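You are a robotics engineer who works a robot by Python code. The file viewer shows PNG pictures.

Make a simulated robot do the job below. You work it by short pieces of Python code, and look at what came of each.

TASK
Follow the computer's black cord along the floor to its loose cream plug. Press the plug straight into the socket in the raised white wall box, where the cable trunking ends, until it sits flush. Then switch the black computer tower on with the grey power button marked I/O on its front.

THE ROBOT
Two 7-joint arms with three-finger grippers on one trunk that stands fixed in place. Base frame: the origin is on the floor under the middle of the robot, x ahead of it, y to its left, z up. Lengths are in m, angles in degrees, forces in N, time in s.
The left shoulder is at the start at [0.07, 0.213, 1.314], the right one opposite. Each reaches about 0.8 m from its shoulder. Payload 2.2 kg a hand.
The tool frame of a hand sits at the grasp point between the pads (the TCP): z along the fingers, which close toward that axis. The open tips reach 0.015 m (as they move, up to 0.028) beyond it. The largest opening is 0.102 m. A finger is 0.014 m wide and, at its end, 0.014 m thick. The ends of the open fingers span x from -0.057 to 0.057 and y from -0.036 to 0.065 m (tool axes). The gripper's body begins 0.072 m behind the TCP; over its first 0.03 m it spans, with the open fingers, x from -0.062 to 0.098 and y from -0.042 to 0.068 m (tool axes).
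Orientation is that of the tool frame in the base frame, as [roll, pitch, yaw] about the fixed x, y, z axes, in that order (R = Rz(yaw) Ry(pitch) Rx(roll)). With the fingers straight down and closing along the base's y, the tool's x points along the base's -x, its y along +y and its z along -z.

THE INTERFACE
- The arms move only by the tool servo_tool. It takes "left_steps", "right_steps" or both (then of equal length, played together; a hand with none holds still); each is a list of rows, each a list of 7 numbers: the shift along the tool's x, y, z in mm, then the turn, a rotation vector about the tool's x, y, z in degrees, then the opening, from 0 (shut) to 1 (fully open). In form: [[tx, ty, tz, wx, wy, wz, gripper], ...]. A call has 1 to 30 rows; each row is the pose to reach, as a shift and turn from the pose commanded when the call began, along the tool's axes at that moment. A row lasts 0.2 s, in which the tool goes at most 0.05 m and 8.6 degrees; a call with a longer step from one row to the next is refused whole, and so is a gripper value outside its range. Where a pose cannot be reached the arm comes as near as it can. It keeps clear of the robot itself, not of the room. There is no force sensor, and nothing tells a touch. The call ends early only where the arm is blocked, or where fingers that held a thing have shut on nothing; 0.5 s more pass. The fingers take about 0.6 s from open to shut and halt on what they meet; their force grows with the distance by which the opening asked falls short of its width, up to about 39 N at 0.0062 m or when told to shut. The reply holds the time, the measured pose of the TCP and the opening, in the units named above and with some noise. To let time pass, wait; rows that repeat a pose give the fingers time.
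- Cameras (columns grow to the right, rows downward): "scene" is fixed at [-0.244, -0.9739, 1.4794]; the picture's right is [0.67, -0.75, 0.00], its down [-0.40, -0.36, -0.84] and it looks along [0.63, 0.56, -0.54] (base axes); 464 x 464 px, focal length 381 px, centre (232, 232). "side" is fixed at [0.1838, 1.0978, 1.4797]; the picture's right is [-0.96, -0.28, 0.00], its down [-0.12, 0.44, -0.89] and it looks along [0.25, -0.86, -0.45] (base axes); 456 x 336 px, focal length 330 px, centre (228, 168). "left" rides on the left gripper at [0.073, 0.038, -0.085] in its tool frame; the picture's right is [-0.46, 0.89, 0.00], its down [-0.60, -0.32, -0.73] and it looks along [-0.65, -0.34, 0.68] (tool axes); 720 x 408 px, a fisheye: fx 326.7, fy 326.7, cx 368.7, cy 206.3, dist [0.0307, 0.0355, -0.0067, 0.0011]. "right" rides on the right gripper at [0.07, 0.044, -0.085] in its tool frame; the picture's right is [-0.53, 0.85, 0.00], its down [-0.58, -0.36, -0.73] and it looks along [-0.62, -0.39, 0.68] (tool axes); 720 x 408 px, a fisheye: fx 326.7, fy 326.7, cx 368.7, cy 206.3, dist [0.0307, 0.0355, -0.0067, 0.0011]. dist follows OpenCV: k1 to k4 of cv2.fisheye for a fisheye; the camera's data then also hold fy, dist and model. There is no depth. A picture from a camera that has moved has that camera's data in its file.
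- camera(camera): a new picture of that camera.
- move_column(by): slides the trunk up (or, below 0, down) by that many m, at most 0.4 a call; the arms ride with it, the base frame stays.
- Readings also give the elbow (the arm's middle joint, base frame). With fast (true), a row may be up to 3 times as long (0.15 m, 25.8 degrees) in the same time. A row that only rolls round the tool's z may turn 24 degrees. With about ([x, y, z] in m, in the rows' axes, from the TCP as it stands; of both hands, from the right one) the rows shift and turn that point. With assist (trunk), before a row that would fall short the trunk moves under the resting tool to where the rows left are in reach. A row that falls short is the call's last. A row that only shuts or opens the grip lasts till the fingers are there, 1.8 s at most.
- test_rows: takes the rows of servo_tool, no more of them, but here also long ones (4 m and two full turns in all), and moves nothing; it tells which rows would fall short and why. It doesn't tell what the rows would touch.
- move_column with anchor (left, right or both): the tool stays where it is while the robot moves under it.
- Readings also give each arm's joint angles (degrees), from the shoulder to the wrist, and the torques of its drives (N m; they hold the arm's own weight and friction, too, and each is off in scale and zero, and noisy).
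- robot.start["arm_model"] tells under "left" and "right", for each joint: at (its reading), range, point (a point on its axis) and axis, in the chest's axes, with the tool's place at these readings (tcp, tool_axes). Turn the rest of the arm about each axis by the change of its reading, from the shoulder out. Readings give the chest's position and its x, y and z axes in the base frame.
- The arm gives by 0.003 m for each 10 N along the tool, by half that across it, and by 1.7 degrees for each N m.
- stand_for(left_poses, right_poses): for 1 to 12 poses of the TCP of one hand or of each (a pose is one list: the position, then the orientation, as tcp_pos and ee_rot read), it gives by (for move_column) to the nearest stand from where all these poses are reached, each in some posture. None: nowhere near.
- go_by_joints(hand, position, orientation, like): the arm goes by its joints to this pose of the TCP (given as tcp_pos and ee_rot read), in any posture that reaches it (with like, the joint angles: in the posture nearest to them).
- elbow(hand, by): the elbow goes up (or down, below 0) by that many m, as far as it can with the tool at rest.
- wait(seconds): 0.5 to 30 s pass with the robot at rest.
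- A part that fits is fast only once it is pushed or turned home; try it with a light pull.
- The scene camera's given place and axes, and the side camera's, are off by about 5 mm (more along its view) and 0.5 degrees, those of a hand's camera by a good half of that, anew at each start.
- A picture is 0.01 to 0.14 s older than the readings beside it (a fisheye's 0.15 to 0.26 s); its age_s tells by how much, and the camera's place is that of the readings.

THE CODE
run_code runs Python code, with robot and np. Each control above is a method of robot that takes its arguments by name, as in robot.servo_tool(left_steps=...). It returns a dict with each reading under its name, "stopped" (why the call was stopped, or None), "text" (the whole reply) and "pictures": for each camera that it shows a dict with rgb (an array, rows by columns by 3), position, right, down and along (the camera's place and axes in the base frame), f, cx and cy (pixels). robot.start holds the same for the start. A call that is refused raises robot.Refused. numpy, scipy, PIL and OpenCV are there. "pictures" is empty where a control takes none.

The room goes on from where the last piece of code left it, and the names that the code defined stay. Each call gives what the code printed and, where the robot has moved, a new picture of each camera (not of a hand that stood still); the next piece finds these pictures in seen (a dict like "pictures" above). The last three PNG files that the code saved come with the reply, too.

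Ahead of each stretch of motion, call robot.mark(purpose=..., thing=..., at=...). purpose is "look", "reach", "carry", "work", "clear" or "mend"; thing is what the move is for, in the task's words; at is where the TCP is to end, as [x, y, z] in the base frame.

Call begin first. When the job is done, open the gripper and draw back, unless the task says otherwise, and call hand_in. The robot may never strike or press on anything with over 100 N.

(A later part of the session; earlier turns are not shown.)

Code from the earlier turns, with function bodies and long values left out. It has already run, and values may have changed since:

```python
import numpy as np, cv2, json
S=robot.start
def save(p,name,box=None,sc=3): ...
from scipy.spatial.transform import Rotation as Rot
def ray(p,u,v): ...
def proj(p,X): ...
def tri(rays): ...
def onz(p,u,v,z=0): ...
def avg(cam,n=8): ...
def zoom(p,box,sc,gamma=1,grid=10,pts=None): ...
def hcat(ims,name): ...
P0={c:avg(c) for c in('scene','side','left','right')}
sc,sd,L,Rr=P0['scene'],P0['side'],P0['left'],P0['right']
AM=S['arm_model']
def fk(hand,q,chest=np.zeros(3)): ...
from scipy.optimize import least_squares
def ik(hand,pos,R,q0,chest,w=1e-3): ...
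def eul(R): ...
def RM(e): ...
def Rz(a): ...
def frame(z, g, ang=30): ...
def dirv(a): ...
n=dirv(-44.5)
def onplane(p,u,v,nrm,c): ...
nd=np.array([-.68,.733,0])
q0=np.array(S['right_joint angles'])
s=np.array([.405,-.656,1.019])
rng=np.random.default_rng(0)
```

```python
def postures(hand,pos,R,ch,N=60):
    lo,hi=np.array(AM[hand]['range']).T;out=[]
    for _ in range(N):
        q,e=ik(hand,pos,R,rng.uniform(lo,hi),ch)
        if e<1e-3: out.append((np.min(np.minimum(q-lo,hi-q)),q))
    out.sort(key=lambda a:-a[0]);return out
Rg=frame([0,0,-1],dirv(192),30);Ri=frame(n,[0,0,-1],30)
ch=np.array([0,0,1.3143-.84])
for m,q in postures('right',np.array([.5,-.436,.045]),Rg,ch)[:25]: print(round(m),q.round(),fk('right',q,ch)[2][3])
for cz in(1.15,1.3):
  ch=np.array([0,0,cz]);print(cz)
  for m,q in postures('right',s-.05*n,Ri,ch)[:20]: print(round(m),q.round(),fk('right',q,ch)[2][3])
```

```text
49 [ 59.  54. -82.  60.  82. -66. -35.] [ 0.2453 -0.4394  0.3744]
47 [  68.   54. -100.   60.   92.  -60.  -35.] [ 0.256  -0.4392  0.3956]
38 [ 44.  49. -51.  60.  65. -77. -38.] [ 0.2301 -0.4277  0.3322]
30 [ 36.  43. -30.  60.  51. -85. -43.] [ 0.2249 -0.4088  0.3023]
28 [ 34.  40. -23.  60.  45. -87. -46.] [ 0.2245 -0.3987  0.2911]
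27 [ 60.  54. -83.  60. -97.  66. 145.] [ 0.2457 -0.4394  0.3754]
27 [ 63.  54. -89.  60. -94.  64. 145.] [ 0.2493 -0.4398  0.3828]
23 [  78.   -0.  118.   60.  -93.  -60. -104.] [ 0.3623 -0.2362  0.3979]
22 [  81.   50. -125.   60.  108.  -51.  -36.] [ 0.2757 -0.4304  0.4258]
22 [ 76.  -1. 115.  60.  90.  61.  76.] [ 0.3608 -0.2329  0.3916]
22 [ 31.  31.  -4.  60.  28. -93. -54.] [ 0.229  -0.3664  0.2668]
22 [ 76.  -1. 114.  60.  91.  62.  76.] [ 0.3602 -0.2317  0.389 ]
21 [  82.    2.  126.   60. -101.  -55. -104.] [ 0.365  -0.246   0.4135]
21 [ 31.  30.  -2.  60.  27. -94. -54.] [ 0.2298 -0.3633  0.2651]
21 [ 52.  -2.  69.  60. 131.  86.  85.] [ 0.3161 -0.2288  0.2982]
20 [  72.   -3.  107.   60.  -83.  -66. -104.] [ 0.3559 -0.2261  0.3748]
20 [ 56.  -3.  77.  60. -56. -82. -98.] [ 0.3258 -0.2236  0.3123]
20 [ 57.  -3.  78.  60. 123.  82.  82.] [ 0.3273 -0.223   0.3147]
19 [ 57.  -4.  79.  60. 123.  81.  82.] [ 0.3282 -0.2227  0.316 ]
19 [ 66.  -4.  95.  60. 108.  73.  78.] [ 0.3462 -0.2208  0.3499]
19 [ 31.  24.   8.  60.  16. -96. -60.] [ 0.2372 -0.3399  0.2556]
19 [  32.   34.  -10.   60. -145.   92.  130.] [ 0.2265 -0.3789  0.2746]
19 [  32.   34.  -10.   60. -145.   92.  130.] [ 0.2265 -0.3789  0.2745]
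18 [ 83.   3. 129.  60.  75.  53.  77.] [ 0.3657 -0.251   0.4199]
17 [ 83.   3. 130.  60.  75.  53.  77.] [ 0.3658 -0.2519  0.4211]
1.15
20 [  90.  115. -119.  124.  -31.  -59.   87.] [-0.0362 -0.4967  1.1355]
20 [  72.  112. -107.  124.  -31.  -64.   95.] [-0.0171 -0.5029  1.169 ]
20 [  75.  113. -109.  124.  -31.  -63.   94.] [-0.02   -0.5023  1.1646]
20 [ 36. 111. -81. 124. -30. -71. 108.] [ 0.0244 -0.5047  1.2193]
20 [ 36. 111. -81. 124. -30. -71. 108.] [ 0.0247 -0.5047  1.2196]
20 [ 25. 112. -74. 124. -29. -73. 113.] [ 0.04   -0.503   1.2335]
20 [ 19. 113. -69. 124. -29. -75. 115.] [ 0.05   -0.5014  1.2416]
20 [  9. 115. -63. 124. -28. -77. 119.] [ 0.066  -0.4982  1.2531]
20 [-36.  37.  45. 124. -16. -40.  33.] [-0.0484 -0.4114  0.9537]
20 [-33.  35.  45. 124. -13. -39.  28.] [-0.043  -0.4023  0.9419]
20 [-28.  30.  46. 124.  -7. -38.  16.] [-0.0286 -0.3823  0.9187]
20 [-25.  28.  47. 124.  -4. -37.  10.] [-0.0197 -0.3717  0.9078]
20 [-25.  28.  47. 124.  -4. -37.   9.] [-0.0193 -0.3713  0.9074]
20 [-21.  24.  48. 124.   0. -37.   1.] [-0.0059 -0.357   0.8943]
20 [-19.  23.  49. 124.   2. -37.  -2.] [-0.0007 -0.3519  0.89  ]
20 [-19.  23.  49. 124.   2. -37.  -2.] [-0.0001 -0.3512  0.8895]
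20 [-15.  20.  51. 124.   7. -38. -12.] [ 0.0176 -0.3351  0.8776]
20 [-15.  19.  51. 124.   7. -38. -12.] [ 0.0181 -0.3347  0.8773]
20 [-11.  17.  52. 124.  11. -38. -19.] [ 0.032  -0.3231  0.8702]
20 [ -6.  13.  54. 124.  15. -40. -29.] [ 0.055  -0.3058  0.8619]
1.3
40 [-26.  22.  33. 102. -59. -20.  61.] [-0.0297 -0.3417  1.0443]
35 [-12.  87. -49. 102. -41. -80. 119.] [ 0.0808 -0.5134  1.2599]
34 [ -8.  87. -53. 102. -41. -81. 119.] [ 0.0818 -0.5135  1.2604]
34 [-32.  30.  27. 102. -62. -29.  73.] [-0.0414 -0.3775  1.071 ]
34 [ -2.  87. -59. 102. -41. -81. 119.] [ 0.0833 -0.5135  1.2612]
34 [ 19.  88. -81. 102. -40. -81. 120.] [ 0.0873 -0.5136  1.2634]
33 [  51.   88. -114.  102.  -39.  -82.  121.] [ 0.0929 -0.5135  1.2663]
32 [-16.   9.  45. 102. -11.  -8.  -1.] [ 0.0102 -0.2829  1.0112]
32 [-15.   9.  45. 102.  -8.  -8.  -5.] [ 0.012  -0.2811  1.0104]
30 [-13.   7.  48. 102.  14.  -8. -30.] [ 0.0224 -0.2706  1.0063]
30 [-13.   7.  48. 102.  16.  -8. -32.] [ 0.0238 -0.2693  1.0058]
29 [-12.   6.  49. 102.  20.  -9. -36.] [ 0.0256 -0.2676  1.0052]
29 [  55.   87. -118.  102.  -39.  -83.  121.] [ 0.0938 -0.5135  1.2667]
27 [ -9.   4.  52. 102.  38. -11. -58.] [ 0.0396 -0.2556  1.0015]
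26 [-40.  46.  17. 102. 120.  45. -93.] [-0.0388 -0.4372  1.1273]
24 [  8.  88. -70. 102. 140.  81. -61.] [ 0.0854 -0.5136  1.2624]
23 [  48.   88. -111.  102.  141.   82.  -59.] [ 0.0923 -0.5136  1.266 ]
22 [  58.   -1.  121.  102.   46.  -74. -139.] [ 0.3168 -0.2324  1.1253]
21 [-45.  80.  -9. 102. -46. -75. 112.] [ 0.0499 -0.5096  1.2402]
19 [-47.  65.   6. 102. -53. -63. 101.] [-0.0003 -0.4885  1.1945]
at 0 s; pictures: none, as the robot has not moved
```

```python
from scipy.spatial.transform import Slerp, RotationSpline
from scipy.interpolate import CubicSpline
CMD={h:(np.array(S[h+'_tcp_pos']),RM(S[h+'_ee_rot'])) for h in('left','right')}
def rows_from(base,poses,g):
    p0,R0=base;g=np.broadcast_to(g,len(poses))
    return [[*map(float,R0.T@(p-p0)*1000),*map(float,Rot.from_matrix(R0.T@R).as_rotvec(degrees=True)),float(gi)] for (p,R),gi in zip(poses,g)]
def line(a,b,N,ease=True):
    t=np.arange(1,N+1)/N
    if ease: t=.5*t+.5*(3*t**2-2*t**3)
    sl=Slerp([0,1],Rot.from_matrix([a[1],b[1]]))
    return [(a[0]+(b[0]-a[0])*ti,sl(min(ti,1)).as_matrix()) for ti in t]
cd=dirv(192)
Rw=frame(np.array([0,0,-1])*np.cos(np.radians(25))-cd*np.sin(np.radians(25)),cd,30)
pw=np.array([.5,-.436,.12])+cd*.09
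up=np.array([0,0,.84])
ps=line(CMD['right'],(pw+up,Rw),16)+line((pw+up,Rw),(np.array([.5,-.436,.045])+up,Rg),6)
print(robot.test_rows(right_steps=rows_from(CMD['right'],ps,1))['text'])
ch=np.array([0,0,1.3143-.84])
for seed in([44,55,-60,90,65,-77,-38],[20,65,-50,90,80,-77,-38],[0,75,-30,90,90,-77,-38]):
    qw,e=ik('right',pw,Rw,np.array(seed,float),ch);print(qw.round(),e)
    for t in np.linspace(0,1,9):
        p,R,pts=fk('right',q0+(qw-q0)*t,ch);print('  ',p,round(p@n,3),R[:,2],pts[3])
    qg,e=ik('right',np.array([.5,-.436,.045]),Rg,qw,ch);print('grasp',qg.round(),e)
for dz in(.2,.25,.3,.35,.4):
    p=dict(Rr);p['position']=Rr['position']-[0,0,dz];p2=dict(L);p2['position']=L['position']-[0,0,dz];print(dz,proj(p,s),proj(p2,s))
```

```text
every row is in reach
[ 36.  91. -69. 105.  77. -34. -22.] 8.012633493791913e-07
   [ 0.3611 -0.3764  0.5398] 0.521 [-0.0003 -0.0014 -1.    ] [ 0.1001 -0.4389  0.6743]
   [ 0.377  -0.4282  0.498 ] 0.569 [ 0.0848 -0.0031 -0.9964] [ 0.0869 -0.4581  0.6521]
   [ 0.3869 -0.4738  0.4492] 0.608 [ 0.1517 -0.0185 -0.9883] [ 0.0766 -0.4749  0.6271]
   [ 0.3928 -0.5088  0.3946] 0.637 [ 0.2035 -0.037  -0.9784] [ 0.0697 -0.489   0.6001]
   [ 0.3969 -0.5299  0.3362] 0.654 [ 0.2464 -0.0496 -0.9679] [ 0.0665 -0.5002  0.5718]
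   [ 0.4008 -0.5351  0.2767] 0.661 [ 0.2867 -0.0492 -0.9568] [ 0.0671 -0.5084  0.5431]
   [ 0.4052 -0.5239  0.2191] 0.656 [ 0.3285 -0.0294 -0.9441] [ 0.0715 -0.5136  0.5149]
   [ 0.4095 -0.4965  0.166 ] 0.64 [ 0.3721  0.015  -0.9281] [ 0.0796 -0.5158  0.488 ]
   [ 0.412  -0.4547  0.12  ] 0.613 [ 0.4134  0.0879 -0.9063] [ 0.0909 -0.5154  0.4631]
grasp [ 55.  53. -75.  60.  78. -69. -35.] 1.3999728299465332e-06
[ 19.  91. -52. 105.  77. -33. -22.] 9.521352719800448e-07
   [ 0.3611 -0.3764  0.5398] 0.521 [-0.0003 -0.0014 -1.    ] [ 0.1001 -0.4389  0.6743]
   [ 0.3817 -0.4217  0.4961] 0.568 [ 0.0785 -0.0023 -0.9969] [ 0.0932 -0.4574  0.6523]
   [ 0.3961 -0.4622  0.4469] 0.606 [ 0.1429 -0.017  -0.9896] [ 0.0877 -0.4737  0.6282]
   [ 0.4054 -0.4944  0.3933] 0.636 [ 0.1955 -0.0357 -0.9801] [ 0.0838 -0.4875  0.6025]
   [ 0.411  -0.5151  0.3365] 0.654 [ 0.2407 -0.0492 -0.9694] [ 0.0816 -0.4986  0.5755]
   [ 0.4141 -0.5225  0.2787] 0.662 [ 0.2833 -0.0498 -0.9577] [ 0.0813 -0.507   0.5478]
   [ 0.4155 -0.515   0.2218] 0.657 [ 0.3267 -0.0307 -0.9446] [ 0.083  -0.5126  0.5198]
   [ 0.4151 -0.4923  0.1681] 0.641 [ 0.3711  0.0139 -0.9285] [ 0.0865 -0.5153  0.4919]
   [ 0.412  -0.4547  0.12  ] 0.613 [ 0.4134  0.0879 -0.9063] [ 0.0919 -0.5153  0.4647]
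grasp [ 49.  52. -63.  60.  72. -73. -36.] 1.5007797564914417e-06
[  0.  92. -34. 105.  78. -32. -22.] 1.2381343705425619e-06
   [ 0.3611 -0.3764  0.5398] 0.521 [-0.0003 -0.0014 -1.    ] [ 0.1001 -0.4389  0.6743]
   [ 0.387  -0.4141  0.4937] 0.566 [ 0.0714 -0.0009 -0.9974] [ 0.1005 -0.4566  0.6524]
   [ 0.4063 -0.4484  0.4433] 0.604 [ 0.1331 -0.0132 -0.991 ] [ 0.1004 -0.4722  0.6288]
   [ 0.4193 -0.4765  0.3897] 0.633 [ 0.1863 -0.0295 -0.982 ] [ 0.1001 -0.4855  0.6039]
   [ 0.4268 -0.4959  0.334 ] 0.652 [ 0.2341 -0.0414 -0.9713] [ 0.0994 -0.4965  0.5778]
   [ 0.4294 -0.5046  0.2775] 0.66 [ 0.2796 -0.0415 -0.9592] [ 0.0985 -0.5051  0.5509]
   [ 0.4277 -0.5011  0.2217] 0.656 [ 0.3248 -0.0231 -0.9455] [ 0.0972 -0.5111  0.5233]
   [ 0.4219 -0.4846  0.1686] 0.641 [ 0.3701  0.0189 -0.9288] [ 0.0957 -0.5145  0.4955]
   [ 0.412  -0.4547  0.12  ] 0.613 [ 0.4134  0.0879 -0.9063] [ 0.0939 -0.5153  0.4677]
grasp [ 44.  49. -51.  60.  65. -77. -38.] 1.6860162133028616e-06
0.2 [192.785  209.3635] [  5.0486 259.3939]
0.25 [178.3734 242.09  ] [-10.8904 284.9995]
0.3 [162.9609 280.1067] [-26.9046 312.5827]
0.35 [146.9244 323.7295] [-42.7845 342.0885]
0.4 [130.8197 372.892 ] [-58.3022 373.4032]
at 0 s; pictures: scene, side
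```

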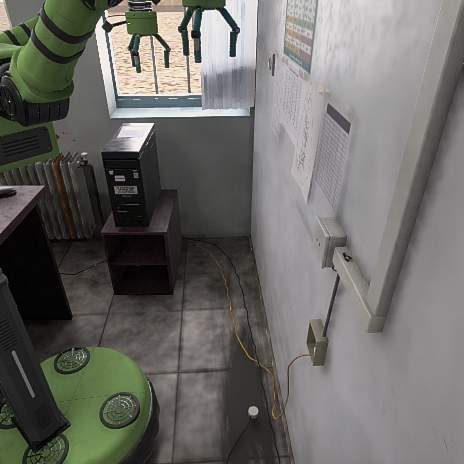

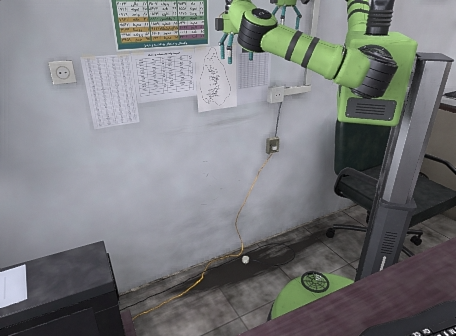

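```python
robot.mark(purpose='reach',thing='loose cream plug',at=[.5,-.436,.05])
r=robot.move_column(by=-.4);print(r['text'])
R1=r
P1={c:avg(c) for c in('scene','side','left','right')}
hcat([zoom(P1['right'],(60,300,200,408),7)],'a.png')
hcat([zoom(P1['left'],(560,0,720,160),6,.6)],'b.png')
```

```text
t: 5.4
left_tcp_pos: [0.4768, -0.0215, 0.9059]
left_ee_rot: [180.0, 0.0, -179.9]
left_width: 0.1002
left_joint angles: [106.0, 3.7, -71.9, 68.2, 98.7, -113.2, 69.0]
left_joint torques: [15.18, 2.06, 5.51, -0.08, -0.01, -0.01, 0.08]
left_elbow: [0.3574, 0.2045, 1.007]
right_tcp_pos: [0.3617, -0.3757, 0.9799]
right_ee_rot: [-179.9, 0.0, -179.9]
right_width: 0.0995
right_joint angles: [-1.0, 129.7, 22.0, 94.7, 132.5, -102.7, 17.9]
right_joint torques: [6.78, 8.87, 4.83, -4.13, 0.03, -0.04, 0.07]
right_elbow: [0.1014, -0.4392, 1.1128]
trunk travel left (down, up): [-0.451, 0.489]
chest position: [-0.0002, -0.0001, 0.9139]
chest axes: [[1.0, 0.0, -0.0001], [0.0, 1.0, 0.0], [0.0001, 0.0, 1.0]]
at 5 s; pictures: scene, right, left, side, a.png, b.png
```

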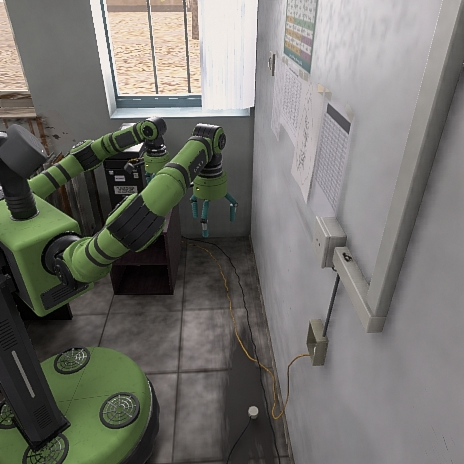

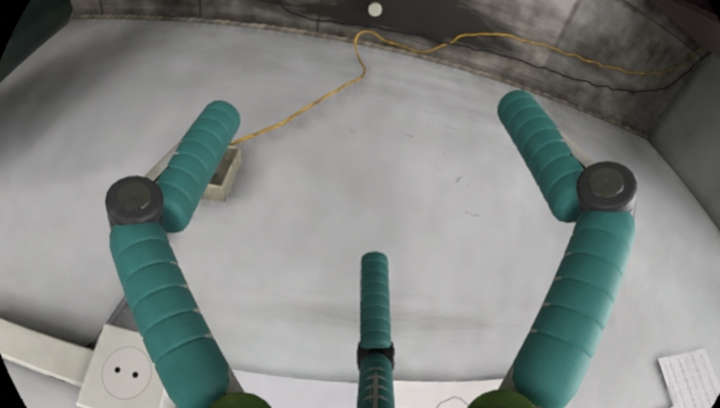

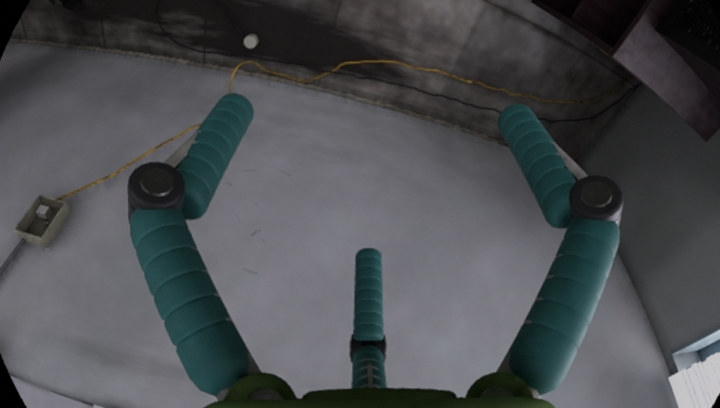

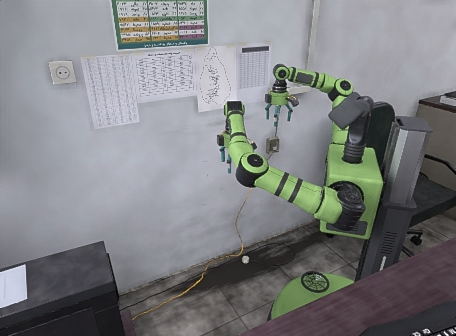

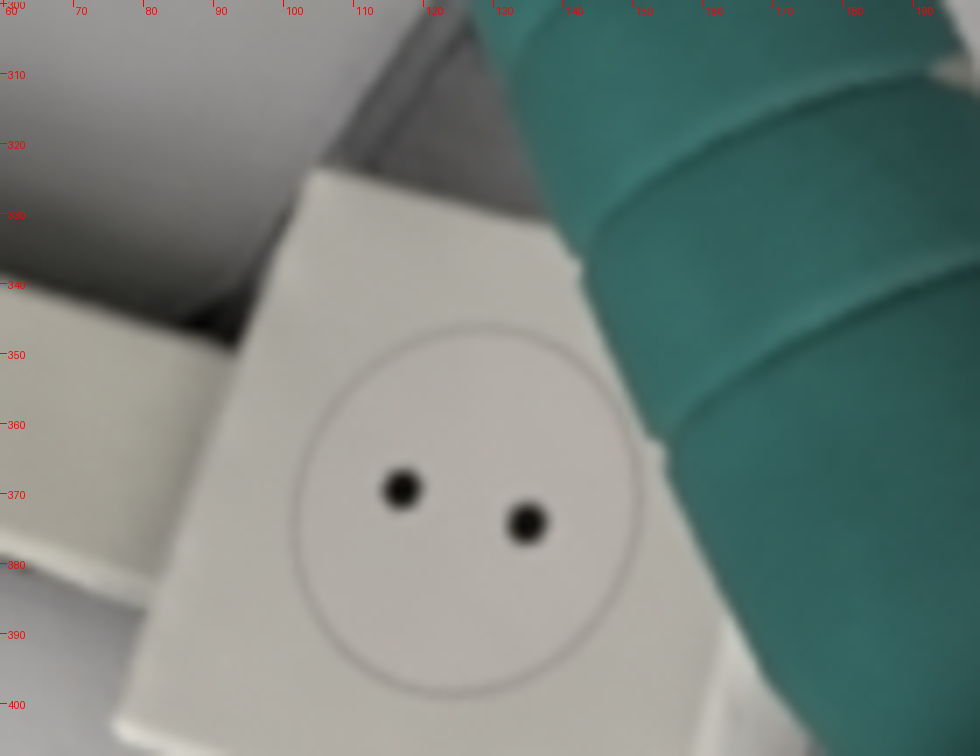

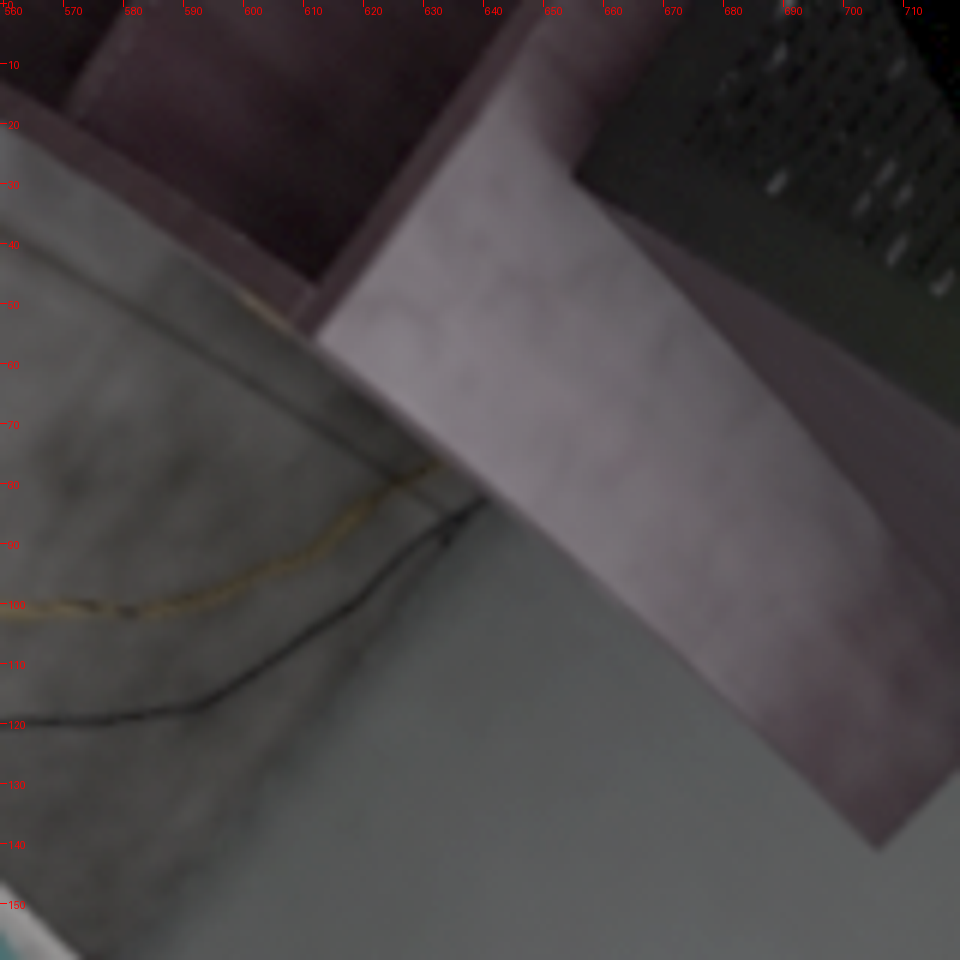

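```python
r=robot.move_column(by=-.4);print(r['text'])
R2=r
P2={c:avg(c) for c in('scene','side','left','right')}
for c in('left','right'):
    u,v=proj(P2[c],[.5,-.436,.04]).astype(int);print(c,u,v)
    hcat([zoom(P2[c],(u-50,max(v-50,0),u+50,v+40),9,.6)],c+'.png')
```

```text
t: 10.8
left_tcp_pos: [0.4759, -0.021, 0.5071]
left_ee_rot: [180.0, 0.1, -179.9]
left_width: 0.1002
left_joint angles: [106.0, 3.7, -72.0, 68.4, 98.7, -113.1, 69.1]
left_joint torques: [14.31, 2.36, 5.22, -0.01, -0.08, 0.01, 0.14]
left_elbow: [0.3593, 0.2079, 0.6074]
right_tcp_pos: [0.3601, -0.3762, 0.5816]
right_ee_rot: [-179.9, 0.0, -180.0]
right_width: 0.0995
right_joint angles: [-1.0, 129.5, 22.1, 94.8, 132.3, -102.7, 18.1]
right_joint torques: [6.72, 7.94, 5.28, -3.67, -0.08, -0.14, 0.13]
right_elbow: [0.1013, -0.4371, 0.7112]
trunk travel left (down, up): [-0.051, 0.889]
chest position: [-0.0004, 0.0008, 0.5149]
chest axes: [[1.0, 0.0, 0.0], [0.0, 1.0, 0.0], [0.0, 0.0, 1.0]]
left 193 107
right 381 54
at 11 s; pictures: scene, right, left, side, left.png, right.png
```

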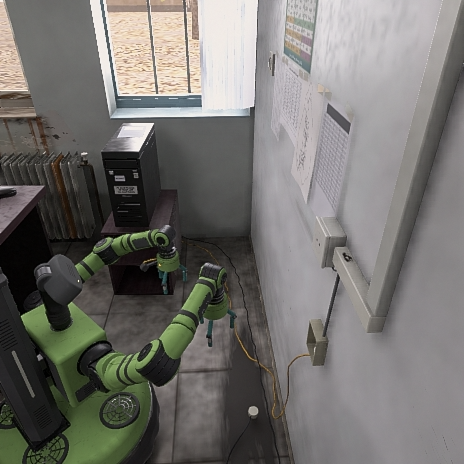

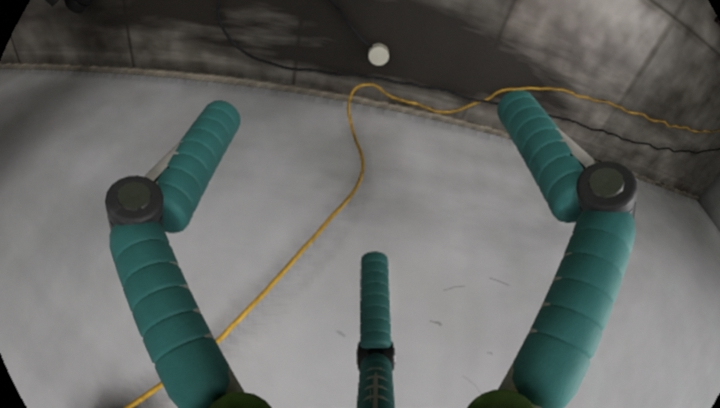

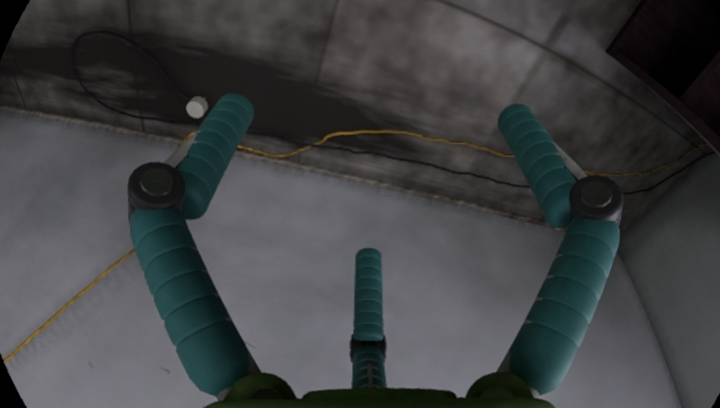

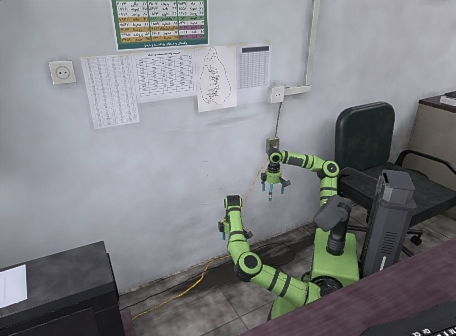

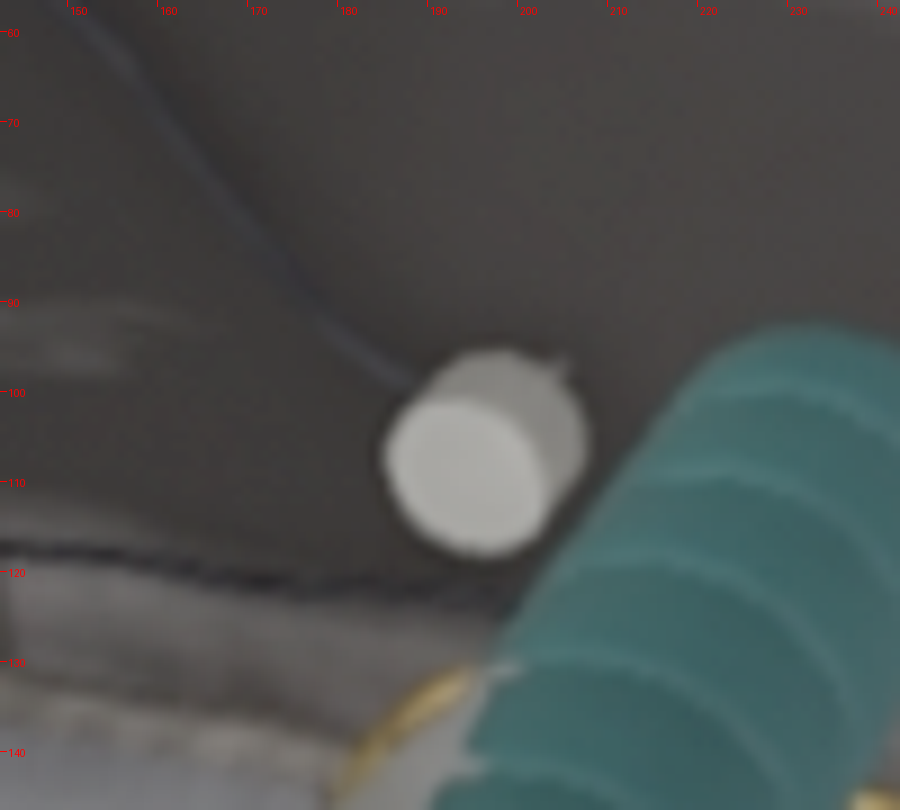

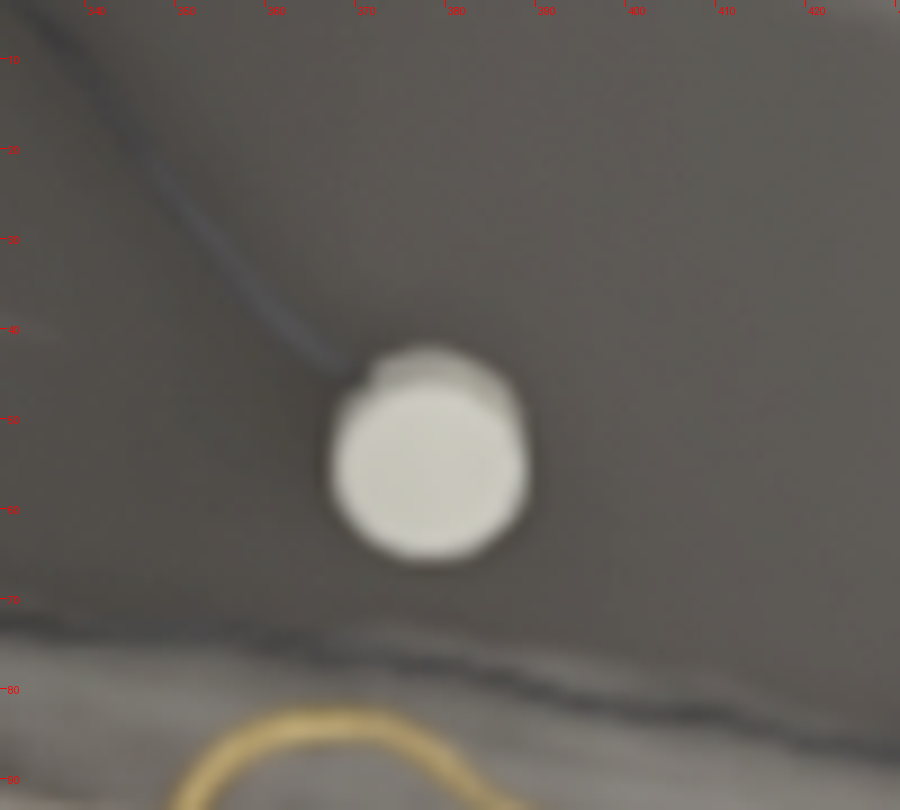

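```python
c=robot.camera(camera='right');print(c.keys())
for i in range(4):
    c=robot.camera(camera='right')['pictures']['right'];print(c['position'],c['along'])
for h in('left','right'):
    p=S['pictures'][h];R=RM(S[h+'_ee_rot']);print(h,R.T@(p['position']-S[h+'_tcp_pos']),R.T@np.c_[p['right'],p['down'],p['along']])
def blob(p,u,v,rad,thr=None,dark=False):
    g=p['rgbf'].mean(2);u=int(round(u));v=int(round(v));y0=max(v-rad,0);x0=max(u-rad,0)
    w=g[y0:v+rad+1,x0:u+rad+1]
    if dark: w=-w
    bg=np.median(np.r_[w[0],w[-1],w[:,0],w[:,-1]]);w=np.clip(w-bg-.2*(w.max()-bg),0,None)
    Y,X=np.mgrid[:w.shape[0],:w.shape[1]];return np.array([(w*X).sum()/w.sum()+x0,(w*Y).sum()/w.sum()+y0])
print(blob(P1['right'],375,9,10),blob(P1['left'],251,41,11))
print('top',tri([ray(P2['right'],378.3,55.7),ray(P2['left'],194.3,109.7)]))
print('top',tri([ray(P2['right'],378.3,55.7),ray(P2['left'],194.3,109.7),ray(L,279.5,9.3),ray(P1['right'],375,9.8),ray(P1['left'],250.5,42.5)]))
for z in(.04,.045,.05): print(z,onz(P2['right'],378.3,55.7,z),onz(P2['left'],194.3,109.7,z),onz(sc,252.8,410.2,z),onz(sd,245.1,257.7,z))
print('dia',np.linalg.norm(onz(P2['right'],367.5,55.5,.045)-onz(P2['right'],389,55.5,.045)))
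print('pin',onz(P2['left'],205,96.5,0))
print('cord',onz(P2['right'],370,46,.032),onz(P2['right'],362,39,.028),onz(P2['left'],189,100,.032),onz(P2['left'],179,93,.028))
```

```text
dict_keys(['stopped', 'text', 'taken', 'pictures'])
[ 0.2902 -0.3314  0.6668] [ 0.6171 -0.3902 -0.6833]
[ 0.2902 -0.3314  0.6668] [ 0.6171 -0.3902 -0.6833]
[ 0.2902 -0.3314  0.6668] [ 0.6171 -0.3902 -0.6833]
[ 0.2902 -0.3314  0.6668] [ 0.6171 -0.3902 -0.6833]
left [ 0.0713  0.0379 -0.0831] [[-0.4642 -0.6035 -0.6484]
 [ 0.8857 -0.3169 -0.3392]
 [-0.0006 -0.7318  0.6815]]
right [ 0.0699  0.0438 -0.0852] [[-0.5328 -0.5774 -0.6187]
 [ 0.8463 -0.3654 -0.3877]
 [-0.0023 -0.7302  0.6833]]
[374.81     9.1502] [250.1844  41.2377]
top (array([ 0.5044, -0.4442,  0.0326]), [0.0018907532055445337, 0.0018907532055448058])
top (array([ 0.5049, -0.4418,  0.0305]), [0.0027829377131785866, 0.004107505954925748, 0.0043184073302793705, 0.0018386872689695433, 0.004428842379263886])
0.04 [ 0.5    -0.4424  0.04  ] [ 0.5049 -0.439   0.04  ] [ 0.4856 -0.4348  0.04  ] [ 0.518  -0.4592  0.04  ]
0.045 [ 0.4983 -0.4415  0.045 ] [ 0.504  -0.4349  0.045 ] [ 0.4831 -0.4367  0.045 ] [ 0.5169 -0.4537  0.045 ]
0.05 [ 0.4967 -0.4406  0.05  ] [ 0.5031 -0.4307  0.05  ] [ 0.4805 -0.4385  0.05  ] [ 0.5157 -0.4483  0.05  ]
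dia 0.041915716373718756
pin [ 0.503  -0.4259  0.    ]
cord [ 0.4764 -0.4468  0.032 ] [ 0.4568 -0.4528  0.028 ] [ 0.4832 -0.4386  0.032 ] [ 0.459  -0.4489  0.028 ]
at 11 s; pictures: none, as the robot has not moved
```

```python
def pose(r,h): return (np.array(r[h+'_tcp_pos']),RM(r[h+'_ee_rot']))
CMD['right']=(np.array([.361,-.376,.5805]),RM([-179.95,0,180]))
cd=dirv(195);plug=np.array([.502,-.441,0])
Rw=frame(np.array([0,0,-1])*np.cos(np.radians(25))-cd*np.sin(np.radians(25)),cd,30)
pw=plug+[0,0,.10]+cd*.09
Rg=frame([0,0,-1],cd,30)
ps=line(CMD['right'],(pw,Rw),16)
print(robot.test_rows(right_steps=rows_from(CMD['right'],ps+line((pw,Rw),(plug+[0,0,.04],Rg),6),1))['text'])
def brief(r,h):
    print('stopped:',r['stopped'],'t',r['t'])
    for k in r:
        if k.startswith(h) or k=='chest position': print(' ',k,r[k])
def go(h,ps,g,**kw):
    r=robot.servo_tool(**{h+'_steps':rows_from(CMD[h],ps,g)},**kw);brief(r,h)
    CMD[h]=ps[-1];m=pose(r,h)
    print('  err mm',(m[0]-ps[-1][0])*1000,'deg',Rot.from_matrix(m[1]@ps[-1][1].T).as_rotvec(degrees=True))
    if r['stopped']: print(r['text'])
    return r
robot.mark(purpose='reach',thing='loose cream plug',at=[.502,-.441,.045])
R3=go('right',ps,1)
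P3={c:avg(c) for c in('scene','left','right')}
u,v=proj(P3['right'],plug+[0,0,.025]).astype(int)
hcat([zoom(P3['right'],(u-60,v-55,u+60,v+45),9,.6)],'a.png')
```

```text
every row is in reach
stopped: None t 14.6
  right_tcp_pos [0.4149, -0.4661, 0.0989]
  right_ee_rot [-166.9, 21.5, -132.7]
  right_width 0.0995
  right_joint angles [11.5, 82.0, -47.6, 94.1, 79.7, -30.2, -34.4]
  right_joint torques [6.41, 11.89, 5.88, 0.53, -0.08, 0.55, 0.12]
  right_elbow [0.1021, -0.5101, 0.4537]
  right joints allow a turn about the tool's z of [210.0, -130.0]
  chest position [-0.0004, 0.0008, 0.515]
  err mm [-0.1667 -1.8063 -1.1   ] deg [ 0.0381 -0.0043 -0.1897]
at 15 s; pictures: scene, right, side, a.png
```

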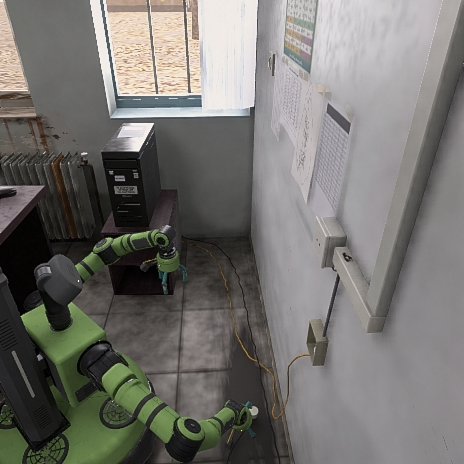

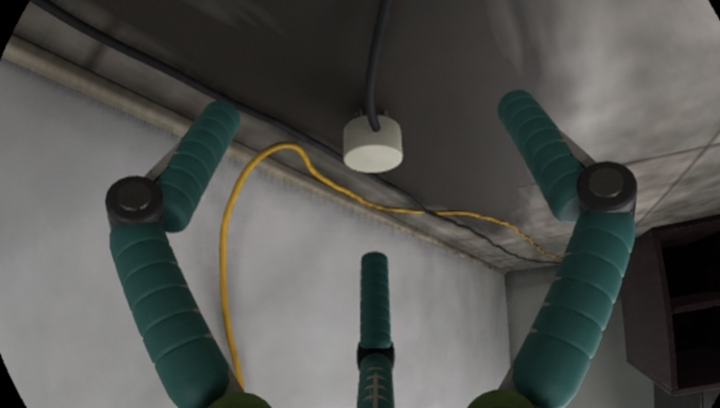

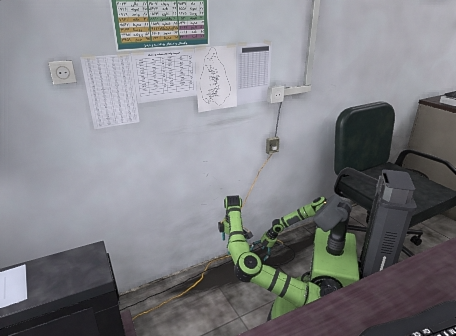

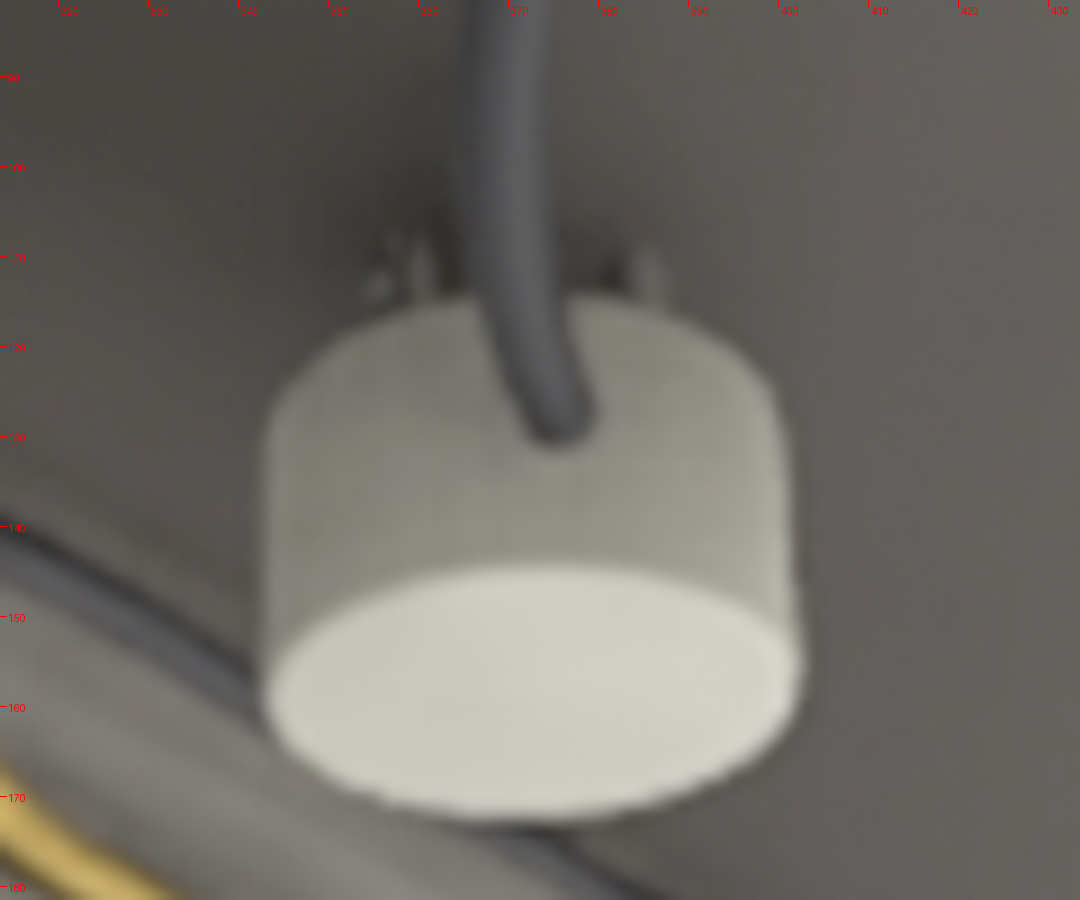

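```python
from scipy.ndimage import map_coordinates, gaussian_filter
P3['right']=avg('right',24)
def circ(c,a,r,th,ref):
    a=a/np.linalg.norm(a);e1=ref-a*(ref@a);e1/=np.linalg.norm(e1);e2=np.cross(a,e1)
    th=np.radians(np.atleast_1d(th));return c+r*(np.cos(th)[:,None]*e1+np.sin(th)[:,None]*e2)
def snap(p,uv,nr,rng_=3,sign=0):
    g=gaussian_filter(p['rgbf'].mean(2),.5);t=np.arange(-rng_,rng_+.01,.1);out=[];st=[]
    for x,m in zip(uv,nr):
        v=map_coordinates(g,[x[1]+t*m[1],x[0]+t*m[0]],order=3,prefilter=False);d=np.gradient(v)
        d=np.abs(d) if sign==0 else d*sign
        i=d.argmax();out.append(x+t[i]*m);st.append(d[i]*10)
    return np.array(out),np.array(st)
def normals(f,th):
    a=f(th);b=f(th+.5);t=b-a;t/=np.linalg.norm(t,axis=1)[:,None];return a,np.c_[t[:,1],-t[:,0]]
p=P3['right']
print(tri([ray(p,372.7,158),ray(P2['right'],378.3,55.7)]))
X,_=tri([ray(p,372.7,158),ray(P2['right'],378.3,55.7)])
x=np.r_[X,0,0,.02,.022]
def curves(x):
    c=x[:3];a=np.array([x[3],x[4],1.]);a/=np.linalg.norm(a);out=[]
    for pp,thb in((p,np.r_[-70:-20:6.,20:70:6.]),(P2['right'],None)):
        ref=pp['position']-c
        out.append((pp,lambda th,pp=pp,ref=ref:proj(pp,circ(c,a,x[5],th,ref)),np.arange(0,360,8.)))
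        if thb is not None: out.append((pp,lambda th,pp=pp,ref=ref:proj(pp,circ(c-a*x[6],a,x[5],th,ref)),thb))
    return out
for it in range(4):
    obs=[]
    for pp,f,th in curves(x):
        uv,nr=normals(f,th);e,st=snap(pp,uv,nr,4 if it==0 else 2);obs.append((e,nr))
    res=least_squares(lambda x:np.concatenate([((f(th)-e)*nr).sum(1) for (pp,f,th),(e,nr) in zip(curves(x),obs)]),x,loss='soft_l1',f_scale=.3,x_scale=[.001]*3+[.02]*2+[.001]*2)
    x=res.x;print(x,np.std(res.fun))
xpl=x.copy()
hcat([zoom(p,(330,95,420,185),10,.6,pts=np.r_[obs[0][0],obs[1][0]])],'a.png')
g=p['rgbf'].mean(2)[98:135,348:396];g=np.clip((g-g.min())/(70-g.min()),0,1)
q=dict(p);gg=np.clip((p['rgbf']-15)/55,0,1);q['rgb']=(gg*255).astype(np.uint8)
hcat([zoom(q,(346,98,398,136),20,1,grid=2)],'b.png')
```

```text
(array([ 0.4995, -0.4425,  0.0424]), [0.0005620976031221104, 0.0005620976031220455])
[ 0.4993 -0.4428  0.0436 -0.0315  0.0171  0.0199  0.0227] 1.142749603197109
[ 0.4994 -0.4429  0.0437 -0.0319  0.0119  0.0199  0.0228] 0.4996884476544125
[ 0.4994 -0.4429  0.0437 -0.0319  0.0115  0.0199  0.0228] 0.48829509071804317
[ 0.4994 -0.4429  0.0437 -0.0314  0.0118  0.0199  0.0228] 0.48720923771707486
at 15 s; pictures: a.png, b.png
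```

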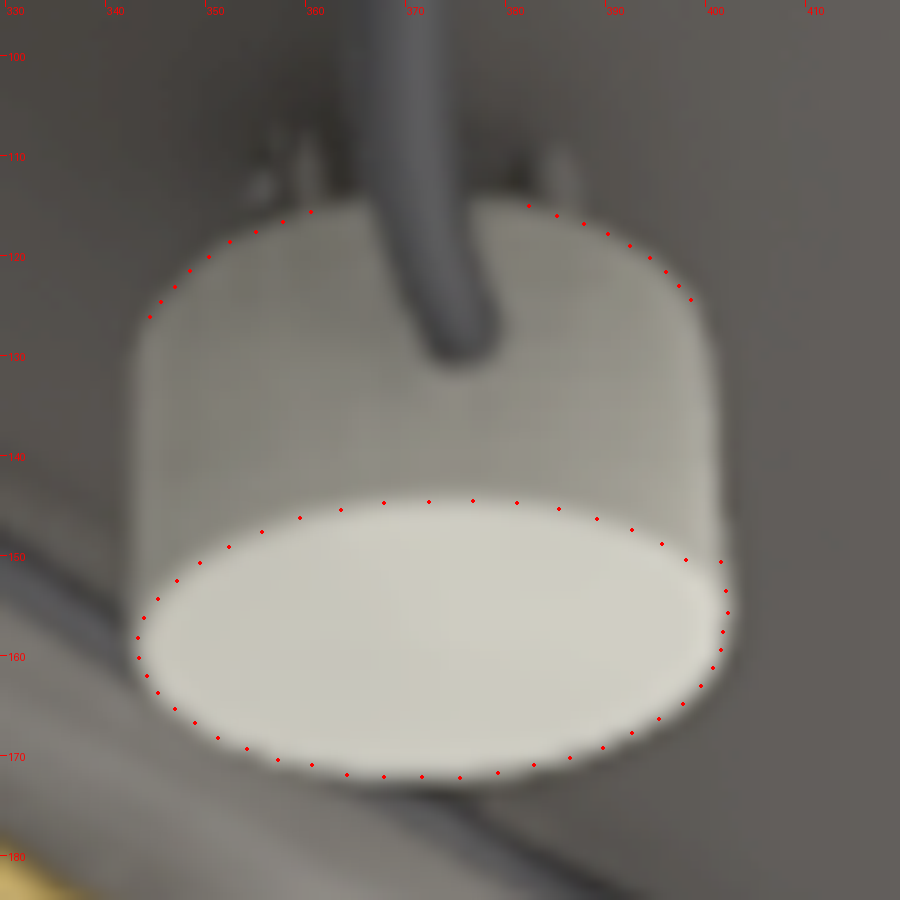

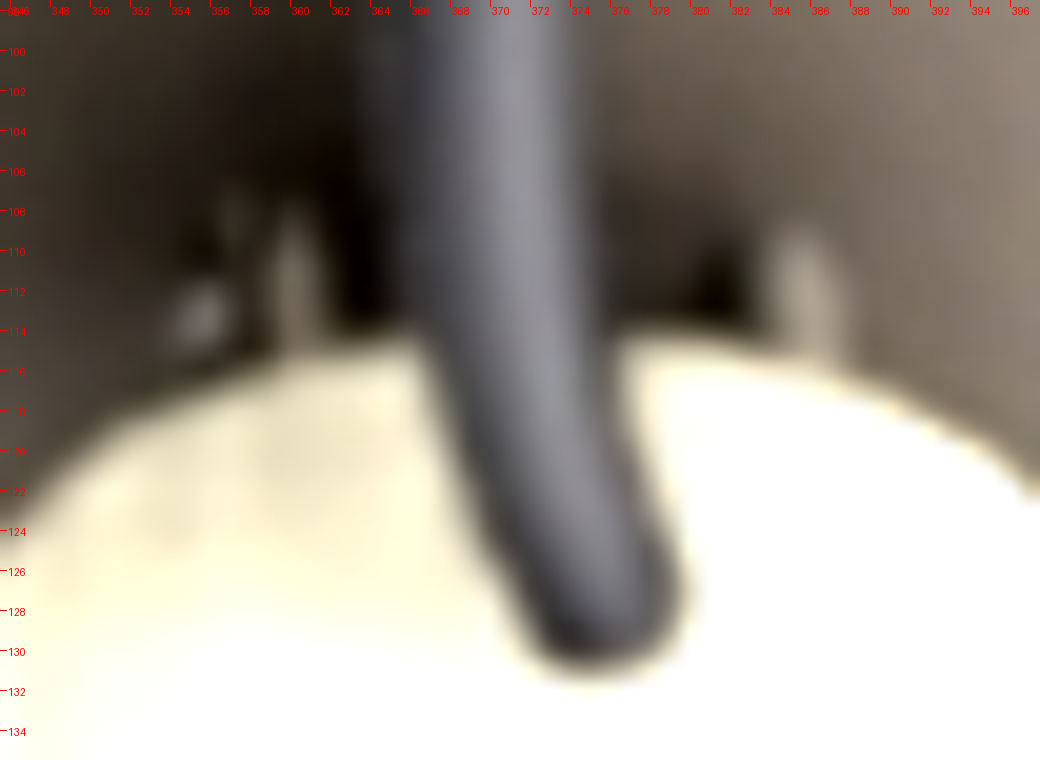

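```python
def camtool(p,ps):
    q=dict(p);P,R=ps
    q['position']=R.T@(p['position']-P)
    for k in('right','down','along'):q[k]=R.T@p[k]
    return q
cs=[camtool(a,pose(b,'right')) for a,b in((S['pictures']['right'],S),(R3['pictures']['right'],R3),(P3['right'],R3),(P2['right'],R2),(P1['right'],R1))]
for c in cs: print(c['position'],c['right'],c['down'],c['along'])
CT=dict(P3['right'])
for k in('position','right','down','along'):CT[k]=np.mean([c[k] for c in cs],0)
CT['rgbf']=P2['right']['rgbf'];CT['rgb']=P1['right']['rgb'];CT['rgbf']=P1['right']['rgbf']
pts=[]
for a in(90,210,330):
    for z in np.arange(-.03,.0151,.005): pts.append(proj(CT,dirv(a)*.058+[0,0,z]))
    pts+=list(proj(CT,circ(dirv(a)*.058+[0,0,.012],np.array([0,0,1.]),.007,np.arange(0,360,20),np.array([1.,0,0]))))
hcat([zoom(CT,(90,70,660,408),2.5,.7,grid=20,pts=pts)],'a.png')
hcat([zoom(CT,(140,90,260,240),4,.7,grid=20,pts=pts),zoom(CT,(340,240,410,390),4,.7,grid=20,pts=pts),zoom(CT,(485,80,605,230),4,.7,grid=20,pts=pts)],'b.png')
p=P3['right'];c=xpl[:3];a=np.r_[xpl[3:5],1];a/=np.linalg.norm(a)
def hitcyl(p,u,v,c,a,r):
    o,d=ray(p,u,v);oo=o-c;oo=oo-a*(oo@a);dd=d-a*(d@a);A=dd@dd;B=oo@dd;C=oo@oo-r*r
    return o+d*(-B-np.sqrt(B*B-A*C))/A
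E=hitcyl(p,375.3,126.7,c,a,.0199);print(E,(E-c)@a);e=E-c-a*((E-c)@a);print('cord ang',np.degrees(np.arctan2(e[1],e[0]))%360)
A=onz(p,358.3,107,.002);B=onz(p,384,109,.002);print(A,B,np.linalg.norm(A-B),np.degrees(np.arctan2(*(B-A)[[1,0]])))
```

```text
Traceback (most recent call last):
  File "code13", line 7, in <module>
    cs=[camtool(a,pose(b,'right')) for a,b in((S['pictures']['right'],S),(R3['pictures']['right'],R3),(P3['right'],R3),(P2['right'],R2),(P1['right'],R1))]
                                                                          ~~~~~~~~~~~~~~^^^^^^^^^
KeyError: 'right'
at 15 s; pictures: none, as the robot has not moved
```

```python
print(R3['pictures'].keys())
cs=[camtool(a,pose(b,'right')) for a,b in((S['pictures']['right'],S),(P3['right'],R3),(P2['right'],R2),(P1['right'],R1))]
for c in cs: print(c['position'],c['right'],c['down'],c['along'])
CT=dict(P3['right'])
for k in('position','right','down','along'):CT[k]=np.mean([c[k] for c in cs],0)
CT['rgb']=P1['right']['rgb'];CT['rgbf']=P1['right']['rgbf']
pts=[]
for a in(90,210,330):
    for z in np.arange(-.03,.0151,.005): pts.append(proj(CT,dirv(a)*.058+[0,0,z]))
    pts+=list(proj(CT,circ(dirv(a)*.058+[0,0,.012],np.array([0,0,1.]),.007,np.arange(0,360,20),np.array([1.,0,0]))))
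hcat([zoom(CT,(140,90,260,240),5,.7,grid=20,pts=pts),zoom(CT,(340,240,410,390),5,.7,grid=20,pts=pts),zoom(CT,(485,80,605,230),5,.7,grid=20,pts=pts)],'b.png')
p=P3['right'];c=xpl[:3];a=np.r_[xpl[3:5],1];a/=np.linalg.norm(a)
def hitcyl(p,u,v,c,a,r):
    o,d=ray(p,u,v);oo=o-c;oo=oo-a*(oo@a);dd=d-a*(d@a);A=dd@dd;B=oo@dd;C=oo@oo-r*r
    return o+d*(-B-np.sqrt(B*B-A*C))/A
E=hitcyl(p,375.3,126.7,c,a,.0199);print(E,(E-c)@a);e=E-c-a*((E-c)@a);print('cord ang',np.degrees(np.arctan2(e[1],e[0]))%360)
A=onz(p,358.3,107,.002);B=onz(p,384,109,.002);print(A,B,np.linalg.norm(A-B),np.degrees(np.arctan2(*(B-A)[[1,0]])))
```

```text
dict_keys([])
[ 0.0699  0.0438 -0.0852] [-0.5328  0.8463 -0.0023] [-0.5774 -0.3654 -0.7302] [-0.6187 -0.3877  0.6833]
[ 0.0696  0.044  -0.0848] [-0.5324  0.8465  0.0013] [-0.5774 -0.362  -0.7318] [-0.6192 -0.3903  0.6814]
[ 0.0699  0.0447 -0.0853] [-0.5334  0.8458 -0.0002] [-0.5785 -0.365  -0.7295] [-0.6171 -0.389   0.684 ]
[ 0.0696  0.044  -0.0864] [-0.5345  0.8452 -0.001 ] [-0.5773 -0.3659 -0.7301] [-0.6173 -0.3897  0.6834]
[ 0.4801 -0.4457  0.03  ] -0.013109098406406488
cord ang 187.73278343185248
[ 0.4996 -0.4528  0.002 ] [ 0.4983 -0.434   0.002 ] 0.01891502531433075 93.96628714761097
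at 15 s; pictures: b.png
```

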